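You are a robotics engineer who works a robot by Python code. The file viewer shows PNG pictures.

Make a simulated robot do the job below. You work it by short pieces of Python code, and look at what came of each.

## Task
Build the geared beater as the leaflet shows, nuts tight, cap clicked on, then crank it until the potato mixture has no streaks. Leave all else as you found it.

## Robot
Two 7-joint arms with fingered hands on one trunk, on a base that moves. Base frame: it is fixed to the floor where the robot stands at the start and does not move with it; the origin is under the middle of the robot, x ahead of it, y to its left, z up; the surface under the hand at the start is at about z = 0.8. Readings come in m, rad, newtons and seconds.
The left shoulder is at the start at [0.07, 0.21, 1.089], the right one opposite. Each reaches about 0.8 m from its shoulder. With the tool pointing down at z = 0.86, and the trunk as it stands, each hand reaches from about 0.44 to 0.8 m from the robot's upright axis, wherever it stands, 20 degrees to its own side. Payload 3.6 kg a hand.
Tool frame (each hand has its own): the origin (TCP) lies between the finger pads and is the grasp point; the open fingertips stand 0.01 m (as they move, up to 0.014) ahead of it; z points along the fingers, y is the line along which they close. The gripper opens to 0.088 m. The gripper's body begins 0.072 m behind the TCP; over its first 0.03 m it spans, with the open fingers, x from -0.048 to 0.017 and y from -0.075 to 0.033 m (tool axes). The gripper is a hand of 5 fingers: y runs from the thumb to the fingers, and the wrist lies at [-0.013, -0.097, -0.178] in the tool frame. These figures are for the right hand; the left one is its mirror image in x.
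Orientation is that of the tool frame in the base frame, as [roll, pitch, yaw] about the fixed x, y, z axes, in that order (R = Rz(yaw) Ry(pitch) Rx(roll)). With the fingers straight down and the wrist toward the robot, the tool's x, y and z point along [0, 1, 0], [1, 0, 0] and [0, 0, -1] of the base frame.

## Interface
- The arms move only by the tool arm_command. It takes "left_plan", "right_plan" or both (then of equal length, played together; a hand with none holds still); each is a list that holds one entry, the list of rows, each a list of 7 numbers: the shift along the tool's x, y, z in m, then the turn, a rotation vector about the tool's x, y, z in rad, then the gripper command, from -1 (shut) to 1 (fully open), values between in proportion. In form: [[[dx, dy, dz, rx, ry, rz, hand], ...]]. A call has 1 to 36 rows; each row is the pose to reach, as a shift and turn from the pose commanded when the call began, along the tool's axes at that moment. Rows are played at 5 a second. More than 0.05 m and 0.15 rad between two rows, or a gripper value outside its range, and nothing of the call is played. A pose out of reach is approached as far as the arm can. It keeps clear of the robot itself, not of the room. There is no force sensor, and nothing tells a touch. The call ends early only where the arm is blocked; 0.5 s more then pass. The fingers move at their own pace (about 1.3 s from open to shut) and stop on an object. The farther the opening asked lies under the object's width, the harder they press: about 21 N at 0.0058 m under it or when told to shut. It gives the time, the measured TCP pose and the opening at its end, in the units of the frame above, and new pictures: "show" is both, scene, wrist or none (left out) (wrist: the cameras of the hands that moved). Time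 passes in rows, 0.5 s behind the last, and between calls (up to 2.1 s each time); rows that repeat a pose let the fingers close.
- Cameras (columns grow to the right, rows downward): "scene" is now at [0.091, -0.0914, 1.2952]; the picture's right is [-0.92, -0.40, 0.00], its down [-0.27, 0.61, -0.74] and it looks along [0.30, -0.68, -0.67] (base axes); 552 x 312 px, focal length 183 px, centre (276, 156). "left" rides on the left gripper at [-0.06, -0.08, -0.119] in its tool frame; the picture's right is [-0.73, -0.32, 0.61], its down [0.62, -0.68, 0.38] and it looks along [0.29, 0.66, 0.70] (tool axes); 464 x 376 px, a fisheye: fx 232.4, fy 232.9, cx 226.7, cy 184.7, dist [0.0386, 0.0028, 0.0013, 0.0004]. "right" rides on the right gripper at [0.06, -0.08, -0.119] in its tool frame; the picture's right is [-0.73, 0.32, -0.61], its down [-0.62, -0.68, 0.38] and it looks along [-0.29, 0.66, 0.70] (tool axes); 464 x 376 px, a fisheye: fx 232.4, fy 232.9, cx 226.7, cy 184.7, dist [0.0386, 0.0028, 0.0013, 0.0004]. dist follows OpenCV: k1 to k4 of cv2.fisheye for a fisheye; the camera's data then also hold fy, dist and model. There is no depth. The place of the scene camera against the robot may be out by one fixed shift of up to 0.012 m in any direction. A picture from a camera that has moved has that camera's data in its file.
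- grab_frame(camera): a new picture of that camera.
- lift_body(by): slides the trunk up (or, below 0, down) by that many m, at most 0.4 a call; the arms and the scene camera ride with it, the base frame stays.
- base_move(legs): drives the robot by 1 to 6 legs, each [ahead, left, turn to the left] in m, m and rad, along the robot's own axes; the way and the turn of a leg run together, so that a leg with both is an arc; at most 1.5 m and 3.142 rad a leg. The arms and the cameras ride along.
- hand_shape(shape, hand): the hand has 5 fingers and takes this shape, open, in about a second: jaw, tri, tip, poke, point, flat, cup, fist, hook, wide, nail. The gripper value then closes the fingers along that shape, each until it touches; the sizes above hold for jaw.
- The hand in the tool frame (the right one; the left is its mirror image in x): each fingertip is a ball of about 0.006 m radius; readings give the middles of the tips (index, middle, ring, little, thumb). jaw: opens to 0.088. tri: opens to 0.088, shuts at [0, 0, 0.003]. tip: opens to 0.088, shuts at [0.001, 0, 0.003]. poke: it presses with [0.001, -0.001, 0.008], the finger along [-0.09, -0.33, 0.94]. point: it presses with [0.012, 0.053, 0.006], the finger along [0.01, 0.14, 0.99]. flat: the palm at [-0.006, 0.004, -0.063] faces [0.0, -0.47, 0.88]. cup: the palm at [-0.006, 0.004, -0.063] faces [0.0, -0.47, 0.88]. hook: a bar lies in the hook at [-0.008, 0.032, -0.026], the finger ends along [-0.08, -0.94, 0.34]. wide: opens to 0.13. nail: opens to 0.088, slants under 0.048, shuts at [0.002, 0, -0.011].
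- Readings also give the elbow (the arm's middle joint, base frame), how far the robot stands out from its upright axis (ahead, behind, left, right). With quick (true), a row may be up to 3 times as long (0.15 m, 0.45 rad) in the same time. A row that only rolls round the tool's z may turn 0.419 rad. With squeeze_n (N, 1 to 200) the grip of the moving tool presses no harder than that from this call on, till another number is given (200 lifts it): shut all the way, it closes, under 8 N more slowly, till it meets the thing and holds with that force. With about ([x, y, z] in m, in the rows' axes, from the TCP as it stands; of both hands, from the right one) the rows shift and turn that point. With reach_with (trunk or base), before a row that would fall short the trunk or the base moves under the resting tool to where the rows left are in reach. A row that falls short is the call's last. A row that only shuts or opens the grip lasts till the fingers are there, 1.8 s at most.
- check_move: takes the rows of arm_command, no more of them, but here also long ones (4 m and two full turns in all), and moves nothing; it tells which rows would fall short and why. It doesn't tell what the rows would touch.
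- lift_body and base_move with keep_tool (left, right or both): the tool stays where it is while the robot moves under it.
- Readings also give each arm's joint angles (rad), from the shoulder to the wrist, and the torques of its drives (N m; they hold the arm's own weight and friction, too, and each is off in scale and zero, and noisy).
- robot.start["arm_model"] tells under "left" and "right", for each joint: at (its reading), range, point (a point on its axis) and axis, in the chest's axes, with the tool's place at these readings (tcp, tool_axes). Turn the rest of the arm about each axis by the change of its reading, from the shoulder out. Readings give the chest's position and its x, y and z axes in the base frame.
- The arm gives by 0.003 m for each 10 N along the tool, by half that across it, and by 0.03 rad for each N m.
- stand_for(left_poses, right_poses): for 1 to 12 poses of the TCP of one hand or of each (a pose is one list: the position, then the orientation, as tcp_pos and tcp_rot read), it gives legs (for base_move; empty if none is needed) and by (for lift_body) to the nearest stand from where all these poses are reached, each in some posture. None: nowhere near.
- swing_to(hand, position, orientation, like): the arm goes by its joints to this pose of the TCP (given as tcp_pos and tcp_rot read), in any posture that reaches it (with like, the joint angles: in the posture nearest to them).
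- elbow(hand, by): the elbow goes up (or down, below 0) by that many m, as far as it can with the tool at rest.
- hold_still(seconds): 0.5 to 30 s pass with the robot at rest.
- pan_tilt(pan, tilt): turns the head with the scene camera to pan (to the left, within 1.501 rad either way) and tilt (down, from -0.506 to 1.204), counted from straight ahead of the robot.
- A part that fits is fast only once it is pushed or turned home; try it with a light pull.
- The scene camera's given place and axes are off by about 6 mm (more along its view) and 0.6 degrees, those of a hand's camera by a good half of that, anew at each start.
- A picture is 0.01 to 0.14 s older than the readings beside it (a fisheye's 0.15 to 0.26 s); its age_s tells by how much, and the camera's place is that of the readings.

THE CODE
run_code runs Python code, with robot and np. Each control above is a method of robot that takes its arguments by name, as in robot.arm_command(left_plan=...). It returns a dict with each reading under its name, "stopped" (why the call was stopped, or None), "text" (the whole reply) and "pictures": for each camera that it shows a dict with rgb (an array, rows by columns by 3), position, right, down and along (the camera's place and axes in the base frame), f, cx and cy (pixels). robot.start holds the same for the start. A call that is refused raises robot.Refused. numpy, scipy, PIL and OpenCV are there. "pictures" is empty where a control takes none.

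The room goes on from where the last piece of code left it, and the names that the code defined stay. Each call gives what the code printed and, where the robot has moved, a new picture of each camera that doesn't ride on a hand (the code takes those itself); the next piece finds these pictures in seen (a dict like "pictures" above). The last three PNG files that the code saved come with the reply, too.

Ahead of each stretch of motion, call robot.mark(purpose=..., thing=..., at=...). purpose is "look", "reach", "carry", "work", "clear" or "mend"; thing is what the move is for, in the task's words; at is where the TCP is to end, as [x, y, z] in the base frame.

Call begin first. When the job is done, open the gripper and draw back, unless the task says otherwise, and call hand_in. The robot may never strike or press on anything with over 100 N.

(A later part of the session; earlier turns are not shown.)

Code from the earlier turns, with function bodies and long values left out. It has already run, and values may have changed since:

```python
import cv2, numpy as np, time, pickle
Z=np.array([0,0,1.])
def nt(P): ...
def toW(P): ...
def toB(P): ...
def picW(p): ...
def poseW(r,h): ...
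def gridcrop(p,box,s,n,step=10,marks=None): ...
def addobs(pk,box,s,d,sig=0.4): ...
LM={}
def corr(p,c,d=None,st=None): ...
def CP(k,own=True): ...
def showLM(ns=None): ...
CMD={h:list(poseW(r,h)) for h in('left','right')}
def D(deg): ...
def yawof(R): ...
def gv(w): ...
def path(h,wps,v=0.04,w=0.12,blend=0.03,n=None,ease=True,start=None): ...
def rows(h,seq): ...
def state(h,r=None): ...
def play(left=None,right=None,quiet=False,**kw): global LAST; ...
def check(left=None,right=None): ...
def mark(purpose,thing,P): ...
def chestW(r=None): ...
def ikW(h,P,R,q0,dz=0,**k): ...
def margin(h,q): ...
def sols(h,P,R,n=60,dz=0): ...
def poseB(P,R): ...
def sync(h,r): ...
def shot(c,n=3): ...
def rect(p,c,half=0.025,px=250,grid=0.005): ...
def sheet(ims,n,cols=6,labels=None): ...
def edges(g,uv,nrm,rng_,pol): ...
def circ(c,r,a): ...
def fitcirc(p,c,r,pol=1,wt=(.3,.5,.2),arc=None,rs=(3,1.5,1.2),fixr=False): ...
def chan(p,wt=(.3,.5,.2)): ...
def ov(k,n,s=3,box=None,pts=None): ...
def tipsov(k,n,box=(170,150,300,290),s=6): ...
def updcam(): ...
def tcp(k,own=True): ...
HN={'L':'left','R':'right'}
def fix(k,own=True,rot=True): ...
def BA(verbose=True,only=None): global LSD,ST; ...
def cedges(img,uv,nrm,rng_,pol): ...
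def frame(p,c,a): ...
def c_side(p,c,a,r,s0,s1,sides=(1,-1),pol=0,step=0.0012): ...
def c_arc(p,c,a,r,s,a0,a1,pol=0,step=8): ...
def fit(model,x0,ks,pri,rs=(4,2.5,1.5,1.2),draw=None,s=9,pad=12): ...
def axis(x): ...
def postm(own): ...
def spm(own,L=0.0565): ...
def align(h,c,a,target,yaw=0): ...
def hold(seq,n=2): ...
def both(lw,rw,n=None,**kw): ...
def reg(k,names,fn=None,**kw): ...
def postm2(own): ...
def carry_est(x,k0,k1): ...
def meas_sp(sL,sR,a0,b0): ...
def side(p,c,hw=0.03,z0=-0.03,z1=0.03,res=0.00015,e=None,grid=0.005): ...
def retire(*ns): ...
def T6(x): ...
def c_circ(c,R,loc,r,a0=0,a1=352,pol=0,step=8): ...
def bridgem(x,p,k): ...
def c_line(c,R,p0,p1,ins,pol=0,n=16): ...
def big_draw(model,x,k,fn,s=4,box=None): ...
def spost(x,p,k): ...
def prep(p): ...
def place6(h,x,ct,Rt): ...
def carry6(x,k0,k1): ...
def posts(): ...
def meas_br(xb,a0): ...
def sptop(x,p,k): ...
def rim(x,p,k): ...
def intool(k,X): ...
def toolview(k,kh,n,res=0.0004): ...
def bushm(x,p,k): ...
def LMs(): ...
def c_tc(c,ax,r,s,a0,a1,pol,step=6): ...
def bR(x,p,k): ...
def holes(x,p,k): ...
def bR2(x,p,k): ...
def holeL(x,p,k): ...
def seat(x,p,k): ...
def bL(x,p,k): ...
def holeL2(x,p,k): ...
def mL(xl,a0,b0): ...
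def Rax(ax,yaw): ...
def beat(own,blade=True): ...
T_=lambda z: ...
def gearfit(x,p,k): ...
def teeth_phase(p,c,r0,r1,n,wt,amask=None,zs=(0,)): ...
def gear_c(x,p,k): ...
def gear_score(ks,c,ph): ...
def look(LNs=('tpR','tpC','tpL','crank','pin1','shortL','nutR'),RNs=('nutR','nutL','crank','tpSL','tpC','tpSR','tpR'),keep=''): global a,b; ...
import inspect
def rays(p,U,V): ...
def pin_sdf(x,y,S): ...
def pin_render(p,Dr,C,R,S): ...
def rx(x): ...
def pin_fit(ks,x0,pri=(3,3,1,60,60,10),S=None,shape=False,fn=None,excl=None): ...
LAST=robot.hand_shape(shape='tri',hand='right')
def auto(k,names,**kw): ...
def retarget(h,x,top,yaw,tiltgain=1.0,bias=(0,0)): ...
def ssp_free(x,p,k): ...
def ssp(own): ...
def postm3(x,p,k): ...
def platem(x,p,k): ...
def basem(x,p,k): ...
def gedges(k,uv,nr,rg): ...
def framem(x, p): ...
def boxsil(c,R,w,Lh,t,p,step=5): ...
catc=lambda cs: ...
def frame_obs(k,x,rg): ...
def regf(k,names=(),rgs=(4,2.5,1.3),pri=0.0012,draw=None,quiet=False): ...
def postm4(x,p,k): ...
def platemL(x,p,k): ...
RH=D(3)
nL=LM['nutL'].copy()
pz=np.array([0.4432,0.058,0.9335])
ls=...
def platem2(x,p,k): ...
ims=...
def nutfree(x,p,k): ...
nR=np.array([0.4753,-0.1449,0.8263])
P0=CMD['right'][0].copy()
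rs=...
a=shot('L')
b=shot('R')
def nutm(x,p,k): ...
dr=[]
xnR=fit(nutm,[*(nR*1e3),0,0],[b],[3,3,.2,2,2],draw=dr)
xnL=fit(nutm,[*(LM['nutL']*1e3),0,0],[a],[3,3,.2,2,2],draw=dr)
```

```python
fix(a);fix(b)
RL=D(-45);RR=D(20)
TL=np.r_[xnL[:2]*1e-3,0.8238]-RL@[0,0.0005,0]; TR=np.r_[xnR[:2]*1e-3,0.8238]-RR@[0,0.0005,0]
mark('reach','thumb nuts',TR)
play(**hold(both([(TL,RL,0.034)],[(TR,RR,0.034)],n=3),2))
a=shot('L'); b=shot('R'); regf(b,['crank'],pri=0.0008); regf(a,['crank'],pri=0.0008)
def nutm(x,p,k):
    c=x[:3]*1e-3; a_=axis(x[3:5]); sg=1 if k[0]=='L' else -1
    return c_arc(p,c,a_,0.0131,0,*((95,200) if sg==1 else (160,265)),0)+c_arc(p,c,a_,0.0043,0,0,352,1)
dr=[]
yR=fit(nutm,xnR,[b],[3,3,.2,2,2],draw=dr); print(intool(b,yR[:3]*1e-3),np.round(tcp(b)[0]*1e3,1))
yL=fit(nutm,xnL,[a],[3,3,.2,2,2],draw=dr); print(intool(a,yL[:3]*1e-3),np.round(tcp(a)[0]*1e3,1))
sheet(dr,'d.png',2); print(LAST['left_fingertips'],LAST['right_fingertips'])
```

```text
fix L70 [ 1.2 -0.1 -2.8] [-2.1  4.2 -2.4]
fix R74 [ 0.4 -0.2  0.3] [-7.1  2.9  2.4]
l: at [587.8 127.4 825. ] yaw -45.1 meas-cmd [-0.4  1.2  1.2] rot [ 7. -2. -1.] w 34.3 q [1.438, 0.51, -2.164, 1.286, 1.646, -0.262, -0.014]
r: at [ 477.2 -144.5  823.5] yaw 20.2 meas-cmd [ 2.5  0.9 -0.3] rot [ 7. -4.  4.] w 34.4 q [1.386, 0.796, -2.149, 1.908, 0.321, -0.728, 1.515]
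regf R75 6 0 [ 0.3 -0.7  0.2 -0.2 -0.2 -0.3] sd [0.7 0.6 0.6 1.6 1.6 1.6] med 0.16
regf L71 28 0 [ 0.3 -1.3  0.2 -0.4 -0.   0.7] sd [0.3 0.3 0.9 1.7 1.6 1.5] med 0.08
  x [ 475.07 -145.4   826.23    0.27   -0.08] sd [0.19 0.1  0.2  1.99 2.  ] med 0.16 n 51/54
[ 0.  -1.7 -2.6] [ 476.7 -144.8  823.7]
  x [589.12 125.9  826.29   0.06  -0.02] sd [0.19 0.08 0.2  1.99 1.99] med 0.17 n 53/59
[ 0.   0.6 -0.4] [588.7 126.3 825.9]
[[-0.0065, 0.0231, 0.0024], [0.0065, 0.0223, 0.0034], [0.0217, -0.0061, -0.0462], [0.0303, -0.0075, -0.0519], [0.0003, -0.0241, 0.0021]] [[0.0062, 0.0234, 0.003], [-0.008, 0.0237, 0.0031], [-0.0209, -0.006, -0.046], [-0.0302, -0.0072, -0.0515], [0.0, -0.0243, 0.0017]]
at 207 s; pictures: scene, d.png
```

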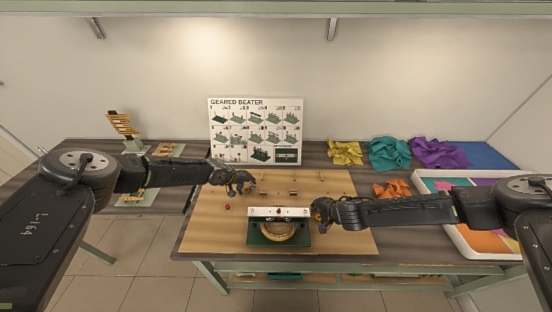

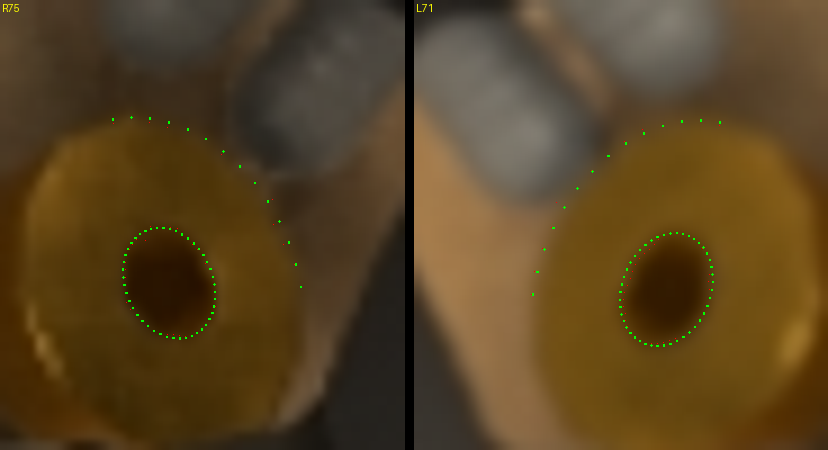

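```python
fix(a);fix(b)
pL=LM['postL'].copy(); pR=LM['postR'].copy()
for h,pp_,ys in [('left',pL,[(-45,15),(-45,30),(-45,45),(0,-135),(0,-150),(0,-165),(0,-180)]),('right',pR,[(45,135),(45,150),(45,165),(45,180),(90,0),(90,-20),(90,-35),(90,-50)])]:
    for y0,y1 in ys:
        n=int(abs(y1-y0)/20)+1
        seq=[(CMD[h][0]+[0,0,0.14],CMD[h][1],0.034),(np.r_[pp_[:2],0.95],D(y0),0.034)]+[(np.r_[pp_[:2],0.935],D(y0+(y1-y0)*(i+1)/n),0.034) for i in range(n)]
        c=robot.check_move(**{h+'_plan':[rows(h,seq)]}); print(h,y0,y1,c['text'][:150].replace('\n',' '))
for h,pp_,ys in [('left',pL,range(45,-200,-22)),('right',pR,range(200,-60,-22))]:
    for y in ys:
        s=sols(h,np.r_[pp_[:2],0.935],D(y),n=16)
        print(h,y,[(round(m,2),np.round(q_,1).tolist()) for m,q_,e in s[:1]])
```

```text
fix L71 [0.6 0.1 2.1] [ 6.4 -4.1 -3.3]
fix R75 [ 2.   0.6 -0.1] [ 4.6 -4.9  3.2]
left -45 15 every row is in reach left fingertips at the last pose, as now bent (base frame): [[0.342, -0.438, 0.932], [0.342, -0.424, 0.931], [0.315, -0.408, 0.9
left -45 30 every row is in reach left fingertips at the last pose, as now bent (base frame): [[0.344, -0.432, 0.932], [0.34, -0.419, 0.931], [0.31, -0.41, 0.981]
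left -45 45 every row is in reach left fingertips at the last pose, as now bent (base frame): [[0.344, -0.426, 0.931], [0.337, -0.414, 0.931], [0.305, -0.413, 0.9
left 0 -135 every row is in reach left fingertips at the last pose, as now bent (base frame): [[0.296, -0.433, 0.932], [0.303, -0.445, 0.932], [0.334, -0.446, 0.9
left 0 -150 every row is in reach left fingertips at the last pose, as now bent (base frame): [[0.296, -0.427, 0.932], [0.299, -0.44, 0.932], [0.329, -0.449, 0.98
left 0 -165 every row is in reach left fingertips at the last pose, as now bent (base frame): [[0.297, -0.421, 0.931], [0.297, -0.435, 0.932], [0.324, -0.451, 0.9
left 0 -180 every row is in reach left fingertips at the last pose, as now bent (base frame): [[0.3, -0.415, 0.931], [0.297, -0.429, 0.932], [0.318, -0.451, 0.982
right 45 135 every row is in reach right fingertips at the last pose, as now bent (base frame): [[0.248, -0.567, 0.931], [0.261, -0.561, 0.931], [0.286, -0.582, 0.
right 45 150 every row is in reach right fingertips at the last pose, as now bent (base frame): [[0.244, -0.572, 0.931], [0.255, -0.563, 0.931], [0.284, -0.576, 0.
right 45 165 every row is in reach right fingertips at the last pose, as now bent (base frame): [[0.242, -0.578, 0.931], [0.25, -0.566, 0.931], [0.282, -0.571, 0.9
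right 45 180 every row is in reach right fingertips at the last pose, as now bent (base frame): [[0.24, -0.584, 0.931], [0.245, -0.571, 0.931], [0.277, -0.567, 0.9
right 90 0 every row is in reach right fingertips at the last pose, as now bent (base frame): [[0.288, -0.586, 0.931], [0.284, -0.599, 0.931], [0.252, -0.603, 0.
right 90 -20 every row is in reach right fingertips at the last pose, as now bent (base frame): [[0.287, -0.594, 0.931], [0.278, -0.605, 0.931], [0.246, -0.597, 0.
right 90 -35 every row is in reach right fingertips at the last pose, as now bent (base frame): [[0.283, -0.6, 0.931], [0.272, -0.608, 0.931], [0.244, -0.592, 0.98
right 90 -50 every row is in reach right fingertips at the last pose, as now bent (base frame): [[0.279, -0.604, 0.931], [0.266, -0.609, 0.931], [0.243, -0.587, 0.
left 45 [(np.float64(0.14), [2.0, 0.0, -2.4, 2.0, 1.3, -1.2, 2.7])]
left 23 [(np.float64(0.11), [2.0, 0.1, -2.5, 2.1, 1.0, -1.1, 2.5])]
left 1 [(np.float64(0.21), [1.8, 0.5, -2.2, 2.2, 0.7, -1.2, 2.0])]
left -21 [(np.float64(0.1), [0.9, 0.8, -1.3, 2.2, 0.6, -1.3, 1.0])]
left -43 [(np.float64(0.38), [1.6, 0.8, -2.0, 2.1, 0.8, -0.7, 1.0])]
left -65 [(np.float64(0.41), [0.9, 0.8, -1.2, 2.0, 1.2, -1.0, -0.0])]
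left -87 [(np.float64(0.5), [1.2, 0.8, -1.5, 1.9, 1.6, -0.9, -0.6])]
left -109 [(np.float64(0.52), [1.5, 0.7, -1.9, 1.7, 2.1, -0.9, -1.2])]
left -131 [(np.float64(0.34), [1.6, 0.5, -2.0, 1.5, -0.8, 1.1, 1.5])]
left -153 [(np.float64(0.22), [1.8, 0.3, -2.3, 1.4, 2.6, -1.2, -2.1])]
left -175 [(np.float64(0.05), [1.8, 0.2, -2.3, 1.3, -0.6, 1.4, 0.8])]
left -197 []
right 200 []
right 178 [(np.float64(0.09), [1.8, 0.2, -2.5, 1.4, 2.7, -1.3, -2.5])]
right 156 [(np.float64(0.21), [1.8, 0.3, -2.4, 1.4, 2.6, -1.2, -2.2])]
right 134 [(np.float64(0.38), [1.7, 0.5, -2.2, 1.6, 2.5, -1.0, -1.8])]
right 112 [(np.float64(0.49), [1.7, 0.7, -2.1, 1.7, -0.9, 0.8, 1.8])]
right 90 [(np.float64(0.65), [1.4, 0.8, -1.8, 1.9, 1.8, -0.8, -0.7])]
right 68 [(np.float64(0.48), [1.7, 0.8, -2.1, 2.0, 1.4, -0.5, 0.1])]
right 46 [(np.float64(0.37), [1.2, 0.9, -1.6, 2.1, 0.9, -0.9, 0.6])]
right 24 [(np.float64(0.14), [0.9, 0.8, -1.3, 2.2, 0.6, -1.3, 0.9])]
right 2 [(np.float64(0.2), [1.9, 0.5, -2.4, 2.2, -2.5, 1.1, -1.0])]
right -20 [(np.float64(0.17), [1.9, 0.3, -2.4, 2.2, 0.9, -1.2, 2.4])]
right -42 [(np.float64(0.12), [2.0, 0.1, -2.4, 2.0, 1.2, -1.3, 2.7])]
at 207 s; pictures: scene
```

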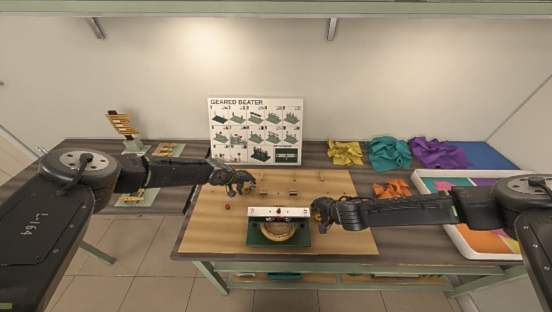

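```python
RL=D(-45);RR=D(20)
TL=CMD['left'][0]+[0,0,-0.0014]; TR=CMD['right'][0]+RR@[0,-0.0014,0]
mark('reach','thumb nuts',TR)
play(left=[(TL,RL,0.031),(TL,RL,0.0),(TL,RL,0.0)],right=[(TR,RR,0.031),(TR,RR,0.0),(TR,RR,0.0)],squeeze_n=10)
print(LAST['left_fingertips'],LAST['right_fingertips'])
a=shot('L'); b=shot('R'); regf(b,['crank'],pri=0.0008); regf(a,['crank'],pri=0.0008)
dr=[]
yR=fit(nutm,yR,[b],[3,3,.2,2,2],draw=dr); print(intool(b,yR[:3]*1e-3),np.round(tcp(b)[0]*1e3,1))
yL=fit(nutm,yL,[a],[3,3,.2,2,2],draw=dr); print(intool(a,yL[:3]*1e-3),np.round(tcp(a)[0]*1e3,1))
sheet([ov(a,None,7,(190,170,300,280),{}),ov(b,None,7,(160,170,270,280),{})],'z.png',2)
```

```text
l: at [588.5 127.7 824.1] yaw -44.7 meas-cmd [-0.2  1.3 -0.4] rot [-2. -0.  5.] w 19.7 q [1.436, 0.511, -2.162, 1.286, 1.648, -0.257, -0.009]
r: at [ 475.4 -144.4  822.6] yaw 19.9 meas-cmd [-0.   0.9 -1.1] rot [-0.  6. -2.] w 21.3 q [1.389, 0.794, -2.152, 1.911, 0.337, -0.737, 1.511]
[[-0.007, 0.0168, 0.0032], [0.0081, 0.0156, 0.003], [0.0195, -0.006, -0.0528], [0.0302, -0.0062, -0.0567], [0.0, -0.0163, 0.0015]] [[0.0078, 0.0168, 0.0031], [-0.0077, 0.0172, 0.0036], [-0.021, -0.0053, -0.0535], [-0.0297, -0.0046, -0.0592], [0.0011, -0.0151, 0.0019]]
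regf R76 7 0 [-0.3 -0.4 -0.1 -0.2  0.5 -0.2] sd [0.7 0.5 0.6 1.6 1.7 1.6] med 0.14
regf L72 27 0 [ 0.  -0.3  0.1 -0.2  0.   0.7] sd [0.3 0.3 0.8 1.6 1.6 1.5] med 0.10
  x [ 475.79 -144.77  826.23    0.36   -0.11] sd [0.19 0.1  0.2  1.99 2.  ] med 0.17 n 48/55
[ 0.2  1.4 -2.6] [ 474.5 -145.4  823.7]
  x [587.36 127.51 826.23   0.28  -0.12] sd [0.2  0.1  0.2  1.99 2.  ] med 0.29 n 46/57
[-0.4 -1.  -2.4] [588.4 127.  823.9]
at 209 s; pictures: scene, z.png
```

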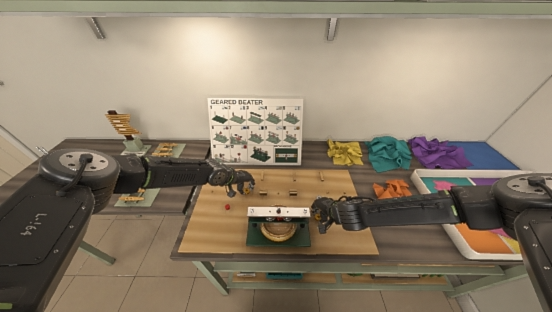

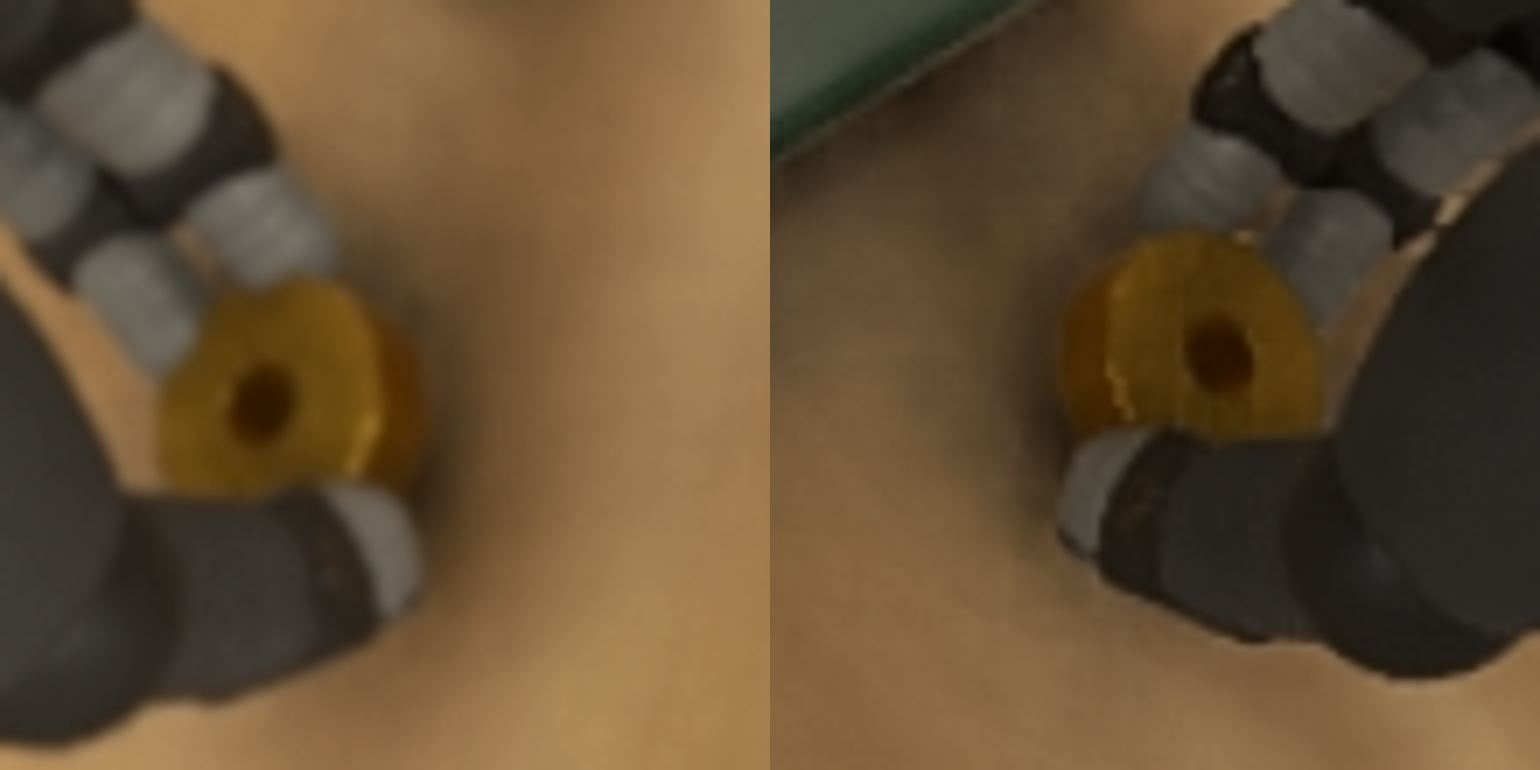

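```python
src=inspect.getsource(pin_fit)
def nut_render(p,Dr,C,R,S):
    o=R.T@(p['position']-C)*1e3; d=Dr@R; sg=lambda s:1/(1+np.exp(np.clip(s/0.09,-30,30)))
    zs=np.linspace(0,-S['H'],14); t=(zs[:,None,None]-o[2])/d[None,...,2]
    r=np.hypot(o[0]+t*d[None,...,0],o[1]+t*d[None,...,1]); 
    t2=(np.linspace(-S['H'],-15,6)[:,None,None]-o[2])/d[None,...,2]; r2=np.hypot(o[0]+t2*d[None,...,0],o[1]+t2*d[None,...,1])
    top=sg(np.maximum(r[0]-S['rt'],S['hs']-r[0])); al=sg(np.minimum(r.min(0)-S['rt'],r2.min(0)-S['rr'])); return top,al
s2=src.replace('def pin_fit','def nut_fit').replace('pin_render','nut_render').replace('S or PS','S or NS').replace("keys=['rt','rr','wt','wr','hs']","keys=['rt','rr','H','hs']").replace("blue=(im[...,2]-im[...,0])","blue=(0.36*im[...,0]-im[...,2])").replace('.0145','.0155').replace('-.011','-.015').replace('(blue>4)','(blue>0)')
exec(s2)
NS=dict(rt=13.1,rr=8.,H=9.,hs=4.3)
x=nut_fit(['R59','R64','R74'],[475.2,-145,826.3,0,0,0],pri=(1,1,.3,3,3,.01),shape=True,fn='p.png')
NS.update(rt=x[6],rr=x[7],H=x[8],hs=x[9])
x=nut_fit(['L70'],[588.4,125.8,826.3,0,0,0],pri=(2,2,1,60,60,.01))
x=nut_fit(['L71'],[588.4,125.8,826.3,0,0,0],pri=(2,2,1,60,60,.01))
x=nut_fit(['R75'],[475.2,-145,826.3,0,0,0],pri=(2,2,1,60,60,.01))
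zL=nut_fit([a],[*yL[:3],0,0,0],pri=(2,2,1,100,100,.01),fn='p2.png'); print(intool(a,zL[:3]*1e-3))
zR=nut_fit([b],[*yR[:3],0,0,0],pri=(2,2,1,100,100,.01),fn='p3.png'); print(intool(b,zR[:3]*1e-3))
```

```text
['R59', 'R64', 'R74'] x [475.3, -144.84, 825.9, 0.91, -0.94, 0.0, 12.95, 7.81, 8.67, 4.5] sd [0.06, 0.05, 0.06, 2.65, 2.78, 0.01, 0.04, 0.41, 0.26, 0.06] rms 0.51
['L70'] x [588.15, 125.96, 826.01, -39.73, -99.96, -0.0] sd [0.57, 0.17, 0.78, 27.14, 23.01, 0.01] rms 0.31
['L71'] x [587.6, 126.32, 827.08, -10.67, -74.3, 0.0] sd [0.64, 0.19, 0.79, 30.05, 23.5, 0.01] rms 0.34
['R75'] x [474.79, -145.04, 825.99, -47.54, -67.18, -0.0] sd [0.58, 0.23, 0.73, 28.35, 25.76, 0.01] rms 0.41
['L72'] x [587.09, 127.33, 825.72, 29.78, -79.39, -0.0] sd [0.68, 0.26, 0.82, 43.42, 28.34, 0.01] rms 0.31
[-0.7 -1.1 -1.9]
['R76'] x [475.65, -144.53, 825.92, -88.28, -43.97, 0.0] sd [0.68, 0.25, 0.81, 36.15, 28.97, 0.01] rms 0.35
[ 0.5  1.4 -2.3]
at 209 s; pictures: p.png, p2.png, p3.png
```

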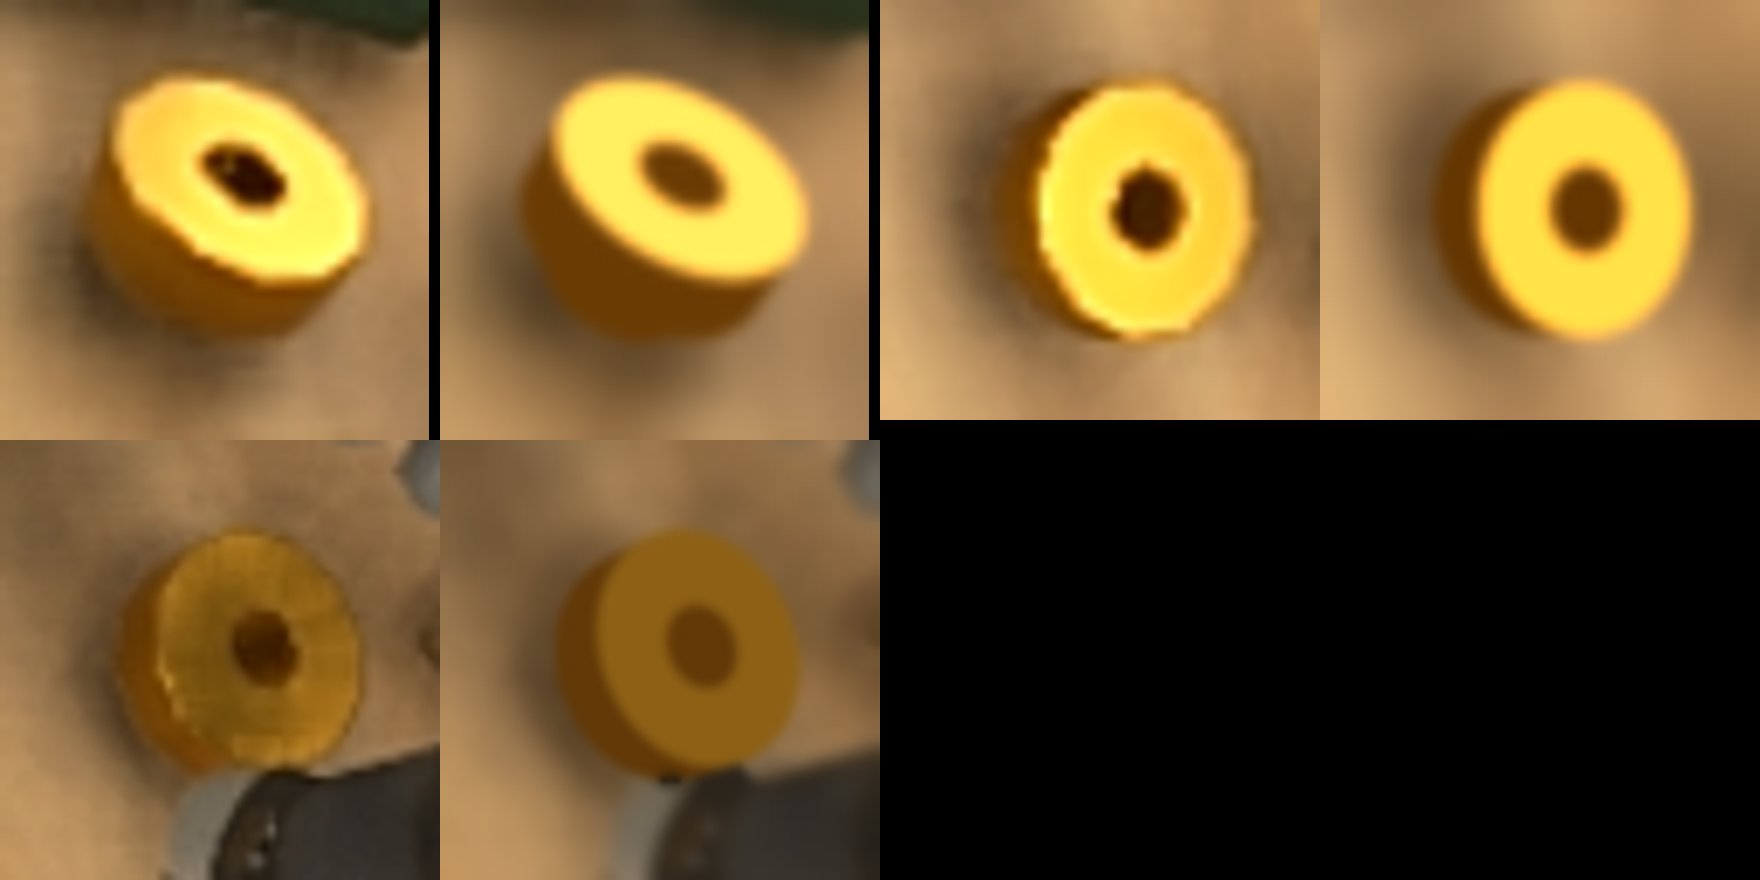

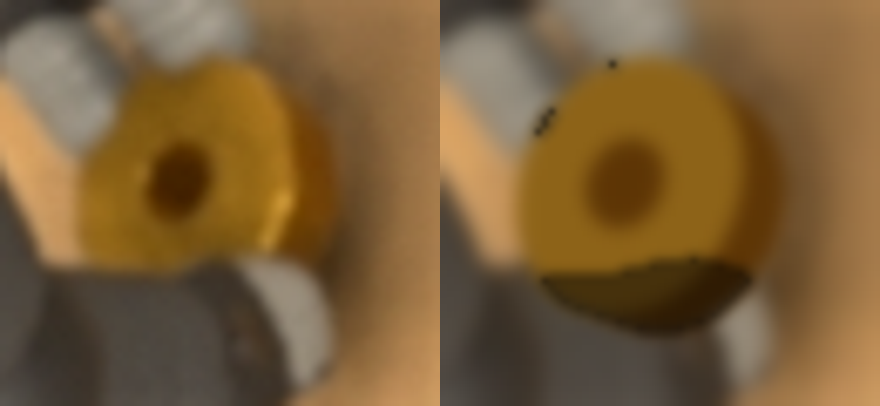

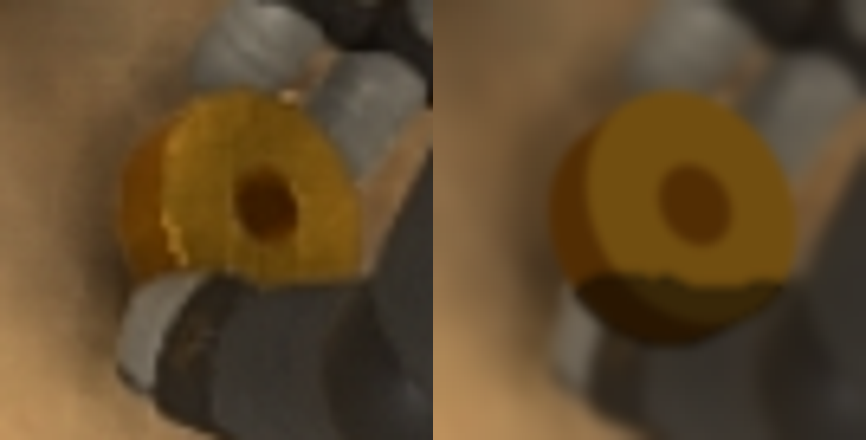

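```python
fix(a);fix(b); retire('nutL','nutR')
RL=D(-15);RR=D(115)
HL=np.r_[pL[:2],0.9545]-RL@[-0.0005,-0.001,0]; HR=np.r_[pR[:2],0.9545]-RR@[0.0003,0.0014,0]
PL0,PR0=CMD['left'][0].copy(),CMD['right'][0].copy()
rs=path('right',[(PR0+[0,-0.001,0.05],D(22),None),(PR0+[-0.002,0.002,0.125],D(45),None),(HR+[0.008,-0.015,0.010],D(90),None),(HR+[0,0,0.004],RR,None),(HR,None,None)],v=0.025,w=0.135,blend=0.02)
ls=path('left',[(PL0+[-0.003,0,0.05],None,None),(HL+[0.06,0.025,0.002],D(-25),None),(HL+[0.003,0.001,0.005],RL,None),(HL,None,None)],n=len(rs),blend=0.03)
print(len(rs)); check(left=ls,right=rs)
mark('carry','thumb nuts',HR)
play(**hold(dict(left=ls,right=rs),2))
print(LAST['left_fingertips'],LAST['right_fingertips'])
a0,b0=a,b; a=shot('L'); b=shot('R'); regf(a,['crank'],pri=0.0008); regf(b,['crank'],pri=0.0008)
sheet([ov(a,None,2,pts={}),ov(b,None,2,pts={})],'ab.png',2)
```

```text
fix L72 [-0.3  0.7 -0.6] [-1.6 -1.4  4.2]
fix R76 [-0.8 -0.1 -0. ] [-0.4  4.3 -4.2]
16
every row is in reach
left fingertips at the last pose, as now bent (base frame): [[0.33, -0.445, 0.952], [0.339, -0.433, 0.952], [0.328, -0.41, 1.008], [0.333, -0.402, 1.012], [0.308, -0.421, 0.953]]
right fingertips at the last pose, as now bent (base frame): [[0.255, -0.57, 0.951], [0.27, -0.569, 0.951], [0.286, -0.59, 1.008], [0.295, -0.589, 1.013], [0.265, -0.602, 0.952]]
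l: at [445.5  82.4 954. ] yaw -15.0 meas-cmd [ 1.1  0.6 -0.5] rot [-3. -2.  0.] w 18.8 q [1.58, 0.703, -1.965, 2.224, 0.644, -1.154, 1.539]
r: at [445.5 -84.9 953.9] yaw 115.0 meas-cmd [ 1.2 -1.3 -0.6] rot [-0.  2.  0.] w 20.5 q [1.524, 0.723, -1.834, 1.698, 2.143, -1.005, -1.286]
[[-0.0069, 0.0142, 0.0034], [0.0073, 0.0148, 0.0025], [0.0212, -0.0035, -0.0553], [0.0313, -0.0049, -0.0591], [0.0, -0.0163, 0.0015]] [[0.0065, 0.0163, 0.0026], [-0.0077, 0.0172, 0.0036], [-0.0209, -0.0032, -0.0555], [-0.0314, -0.0041, -0.0591], [-0.0004, -0.0151, 0.0019]]
regf L73 54 1 [ 0.5  0.5 -0.2  1.1 -0.2 -2.7] sd [0.4 0.6 0.4 1.9 1.5 2. ] med 0.18
regf R77 37 0 [ 0.   0.   0.1 -0.2 -0.6  0.6] sd [0.4 0.6 0.5 1.4 1.5 1.5] med 0.08
at 213 s; pictures: scene, ab.png
```

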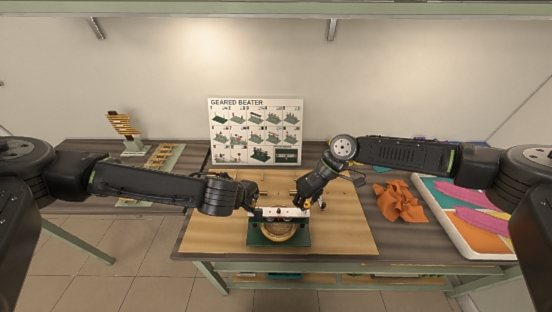

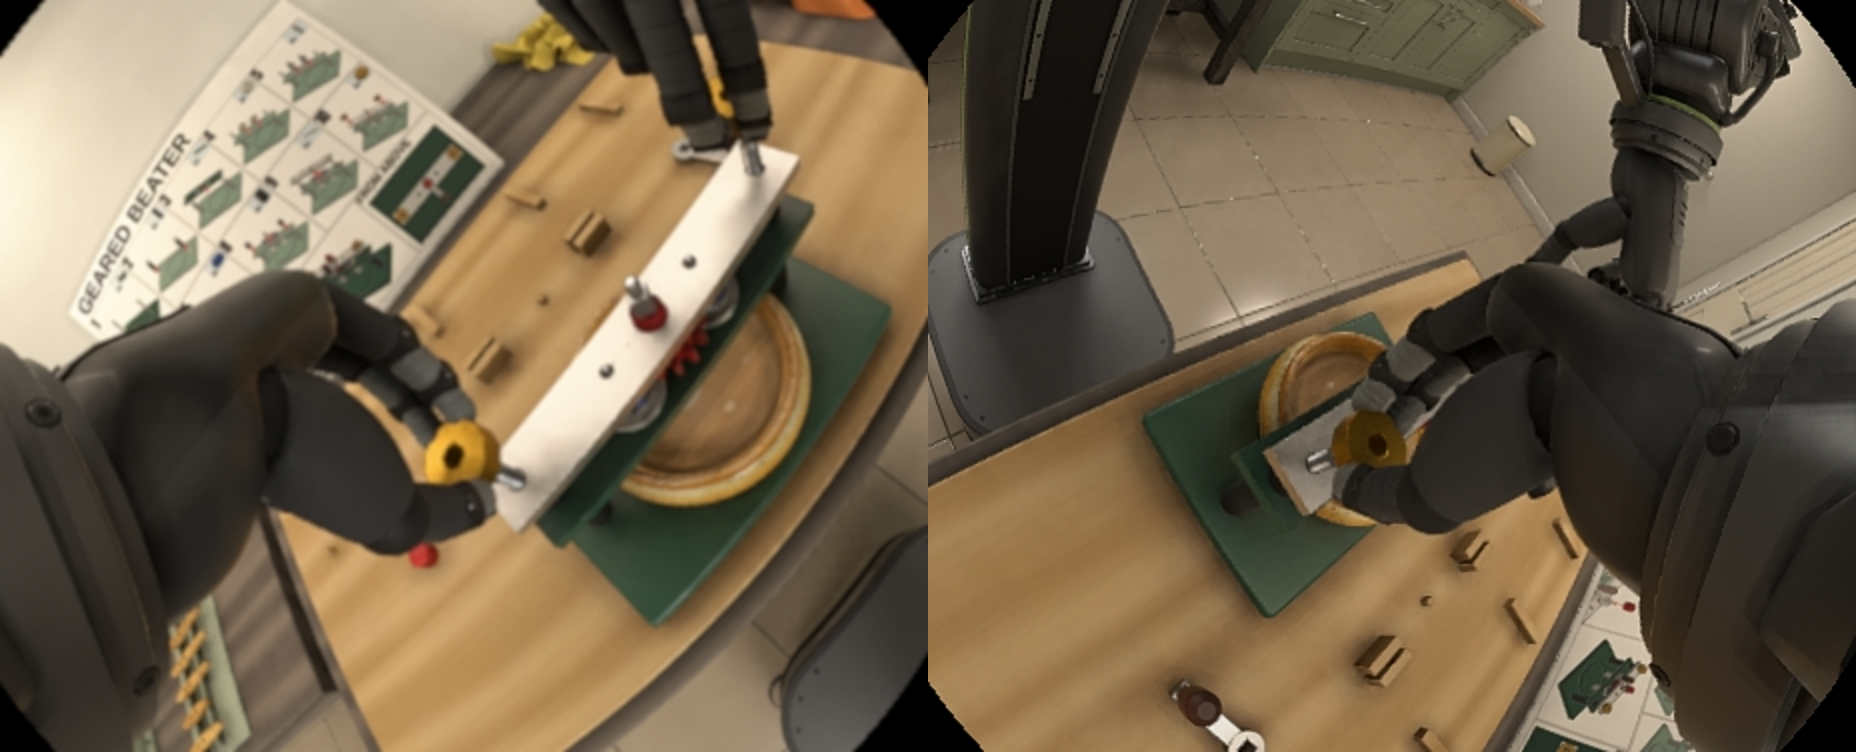

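```python
def cy(x,k0,k1):
    P0,R0_=tcp(k0);P1,R1_=tcp(k1); Rr=R1_@R0_.T; return np.r_[(P1+Rr@(np.array(x[:3])*1e-3-P0))*1e3,0,0,0]
wL=nut_fit([a],cy(zL,a0,a),pri=(2,2,1,300,300,.01)); wL=nut_fit([a],wL,pri=(2,2,1,300,300,.01),fn='p2.png'); print(intool(a,wL[:3]*1e-3),np.round(tcp(a)[1].T@rx(wL)[:,2],3))
wR=nut_fit([b],cy(zR,b0,b),pri=(2,2,1,300,300,.01)); wR=nut_fit([b],wR,pri=(2,2,1,300,300,.01),fn='p3.png'); print(intool(b,wR[:3]*1e-3),np.round(tcp(b)[1].T@rx(wR)[:,2],3))
sheet([ov(a,None,8,(190,170,300,280),{}),ov(b,None,8,(160,170,270,280),{})],'z.png',2)
```

```text
['L73'] x [445.89, 83.36, 953.34, -30.17, 14.66, -0.0] sd [0.43, 0.16, 0.57, 13.47, 14.06, 0.01] rms 0.79
['L73'] x [446.69, 83.61, 952.29, -31.78, 4.45, -0.0] sd [0.43, 0.16, 0.58, 13.5, 14.26, 0.01] rms 0.80
[1.9 0.9 0.8] [ 0.031 -0.002 -0.999]
['R77'] x [446.16, -82.31, 955.2, -4.25, -28.73, -0.0] sd [0.26, 0.66, 0.83, 34.15, 41.16, 0.01] rms 0.75
['R77'] x [446.28, -81.74, 954.31, 25.53, -25.55, -0.0] sd [0.26, 0.65, 0.82, 35.92, 41.21, 0.01] rms 0.77
[-1.5  2.  -0.4] [ 0.036 -0.009 -0.999]
at 213 s; pictures: p2.png, p3.png, z.png
```

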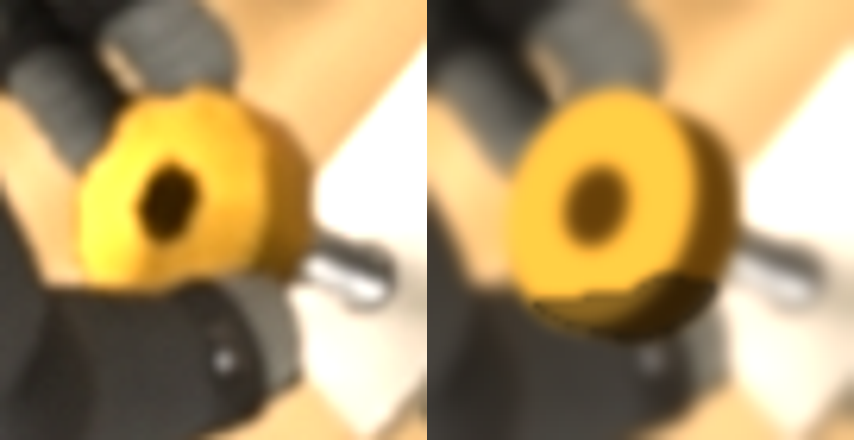

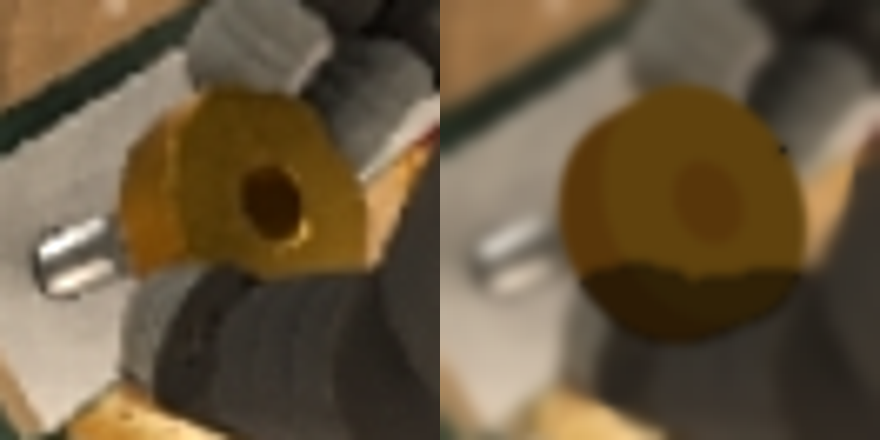

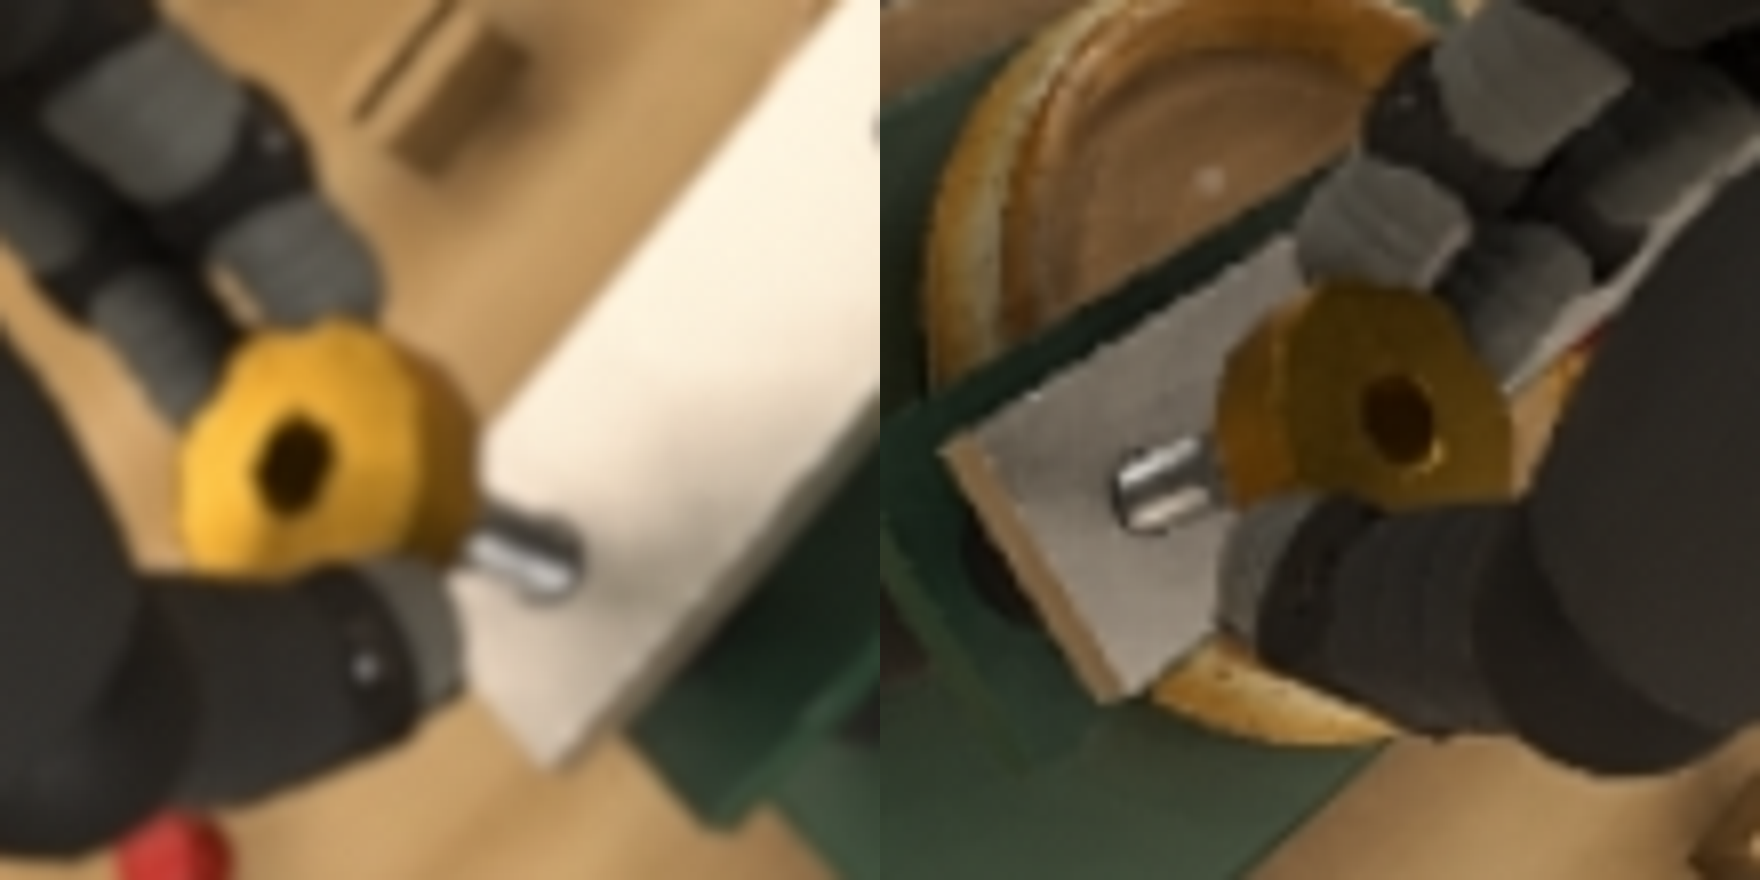

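```python
def hole_ray(k,x):
    p=CP(k); c,r,e,n=fitcirc(p,np.array(x[:3])*1e-3,0.0043,1,(1,0,0),rs=(3,1.5,1.2)); return c,e
def nut_pose(k,guess,zt=None):
    """top centre from the hole's ray and the three fingertips"""
    h=HN[k[0]]; P,R=tcp(k); c,e=hole_ray(k,guess); o=CP(k)['position']; d=(c-o)/np.linalg.norm(c-o)
    ct=R.T@(c-P); dt=R.T@d; tp=np.array(LAST[h+'_fingertips']); f=(tp[0]+tp[1])/2; hw=abs(tp[0][0]-tp[1][0])/2; t=tp[4]
    y0=(f[1]**2+hw**2-t[1]**2)/(2*(f[1]-t[1]))-0.0005; x0=0.5*(f[0]+t[0])
    A=np.array([dt[0]/.8,dt[1]/.5,dt[2]/.7]); B=np.array([(x0-ct[0])/.8,(y0-ct[1])/.5,((-0.002 if zt is None else zt)-ct[2])/.7]); s=A@B/(A@A)
    X=c+s*d; print(k,'nut top',np.round(X*1e3,1),'in tool',np.round(R.T@(X-P)*1e3,1),'tips say',np.round([x0*1e3,y0*1e3],1),'e %.2f'%e); return X
def postm5(x,p,k):
    c=np.r_[x[:2]*1e-3,0.9169]; return c_side(p,c,Z,0.004,0.001,0.008,pol=1,step=0.0007)+c_arc(p,c,Z,0.00435,0,-70,70,1)
dr=[]
qL=fit(postm5,pL[:2]*1e3,[a],[1,1],draw=dr); qR=fit(postm5,pR[:2]*1e3,[b],[1,1],draw=dr); qR2=fit(postm5,pR[:2]*1e3,[a,b],[1,1],draw=dr)
nL_=nut_pose(a,wL); nR_=nut_pose(b,wR)
sheet(dr,'d.png',4)
```

```text
x [442.73  81.23] sd [0.14 0.12] med 0.29 n 27/38
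  x [445.17 -83.47] sd [0.12 0.24] med 0.20 n 16/24
  x [442.34 -81.28] sd [0.1  0.15] med 0.29 n 47/52
L73 nut top [444.8  82.6 955.1] in tool [ 0.4 -0.6 -2.1] tips say [ 0.1 -0.6] e 0.16
R77 nut top [446.3 -82.8 955.9] in tool [-1.1  1.  -2. ] tips say [-0.5  1.1] e 0.16
at 213 s; pictures: d.png
```

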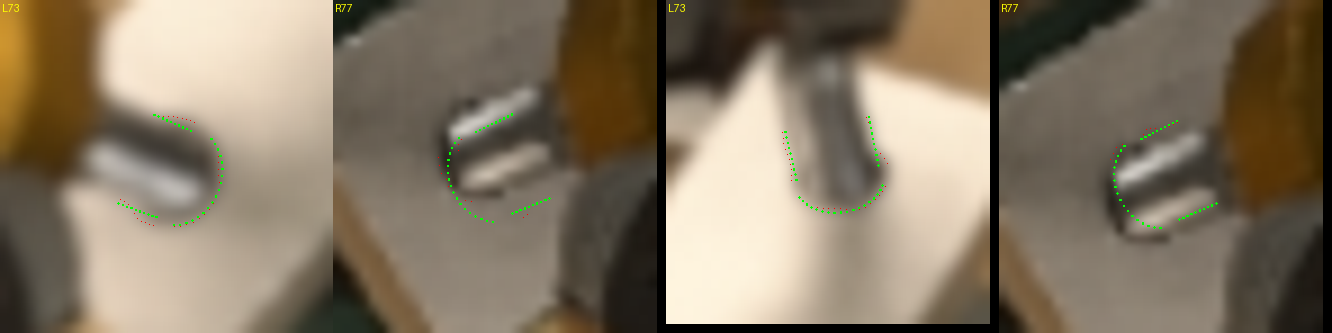

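```python
fix(a);fix(b)
pL=np.array([0.4432,0.0815,0.9327]); pR=np.array([0.4432,-0.0825,0.9327])
axL=CMD['left'][1]@np.array([0,0.022,-1]); axR=CMD['right'][1]@np.array([0,0.018,-1])
AL=align('left',nL_,axL,pL+[0.0003,0.0002,0.0172]); AR=align('right',nR_,axR,pR+[0.0004,0,0.0172])
mark('carry','thumb nuts',AR[0])
play(**hold(both([(*AL,None)],[(*AR,None)],n=3),2))
a0,b0=a,b; a=shot('L'); b=shot('R'); regf(a,['crank'],pri=0.0008); regf(b,['crank'],pri=0.0008)
print(LAST['left_fingertips'],LAST['right_fingertips'])
nL_=nut_pose(a,cy(nL_*1e3,a0,a)); nR_=nut_pose(b,cy(nR_*1e3,b0,b))
sheet([side(CP(a),pL,0.022,-0.028,0.034,res=0.0001),side(CP(b),pR,0.022,-0.028,0.034,res=0.0001),side(CP(a),pR,0.022,-0.028,0.034,res=0.0001),side(CP(b),pL,0.022,-0.028,0.034,res=0.0001)],'r.png',4)
```

```text
fix L73 [ 0.9  0.2 -1.4] [-0.8 -1.5 -2.8]
fix R77 [ 1.5 -0.5 -0.6] [1.7 3.4 1.4]
l: at [443.2  81.5 949.5] yaw -15.1 meas-cmd [-0.9  0.3  1.7] rot [4. 7. 2.] w 18.6 q [1.564, 0.703, -1.969, 2.231, 0.609, -1.162, 1.555]
r: at [443.7 -84.4 947.5] yaw 115.0 meas-cmd [ 0.7 -0.6 -0.3] rot [-5. -5. -2.] w 20.5 q [1.508, 0.726, -1.834, 1.703, 2.138, -0.99, -1.293]
regf L74 46 1 [ 0.4  0.4 -0.2  2.   0.6 -3.1] sd [0.4 0.7 0.4 2.3 1.6 2.1] med 0.13
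regf R78 41 0 [ 1.8 -0.1 -0.5 -0.7 -1.8  0.1] sd [0.7 0.5 0.6 1.6 2.5 1.4] med 0.11
[[-0.0072, 0.0152, 0.0041], [0.0073, 0.0148, 0.0025], [0.0212, -0.0035, -0.0553], [0.0313, -0.0049, -0.0591], [-0.001, -0.0162, 0.0016]] [[0.0065, 0.0163, 0.0026], [-0.0077, 0.0172, 0.0036], [-0.0209, -0.0032, -0.0555], [-0.0314, -0.0041, -0.0591], [-0.0004, -0.0151, 0.0019]]
L74 nut top [443.   82.3 951.5] in tool [ 0.  -0.6 -1.7] tips say [-0.5 -0.3] e 0.14
R78 nut top [444.  -81.7 949.7] in tool [-1.2  1.  -2.1] tips say [-0.5  1.1] e 0.22
at 214 s; pictures: scene, r.png
```

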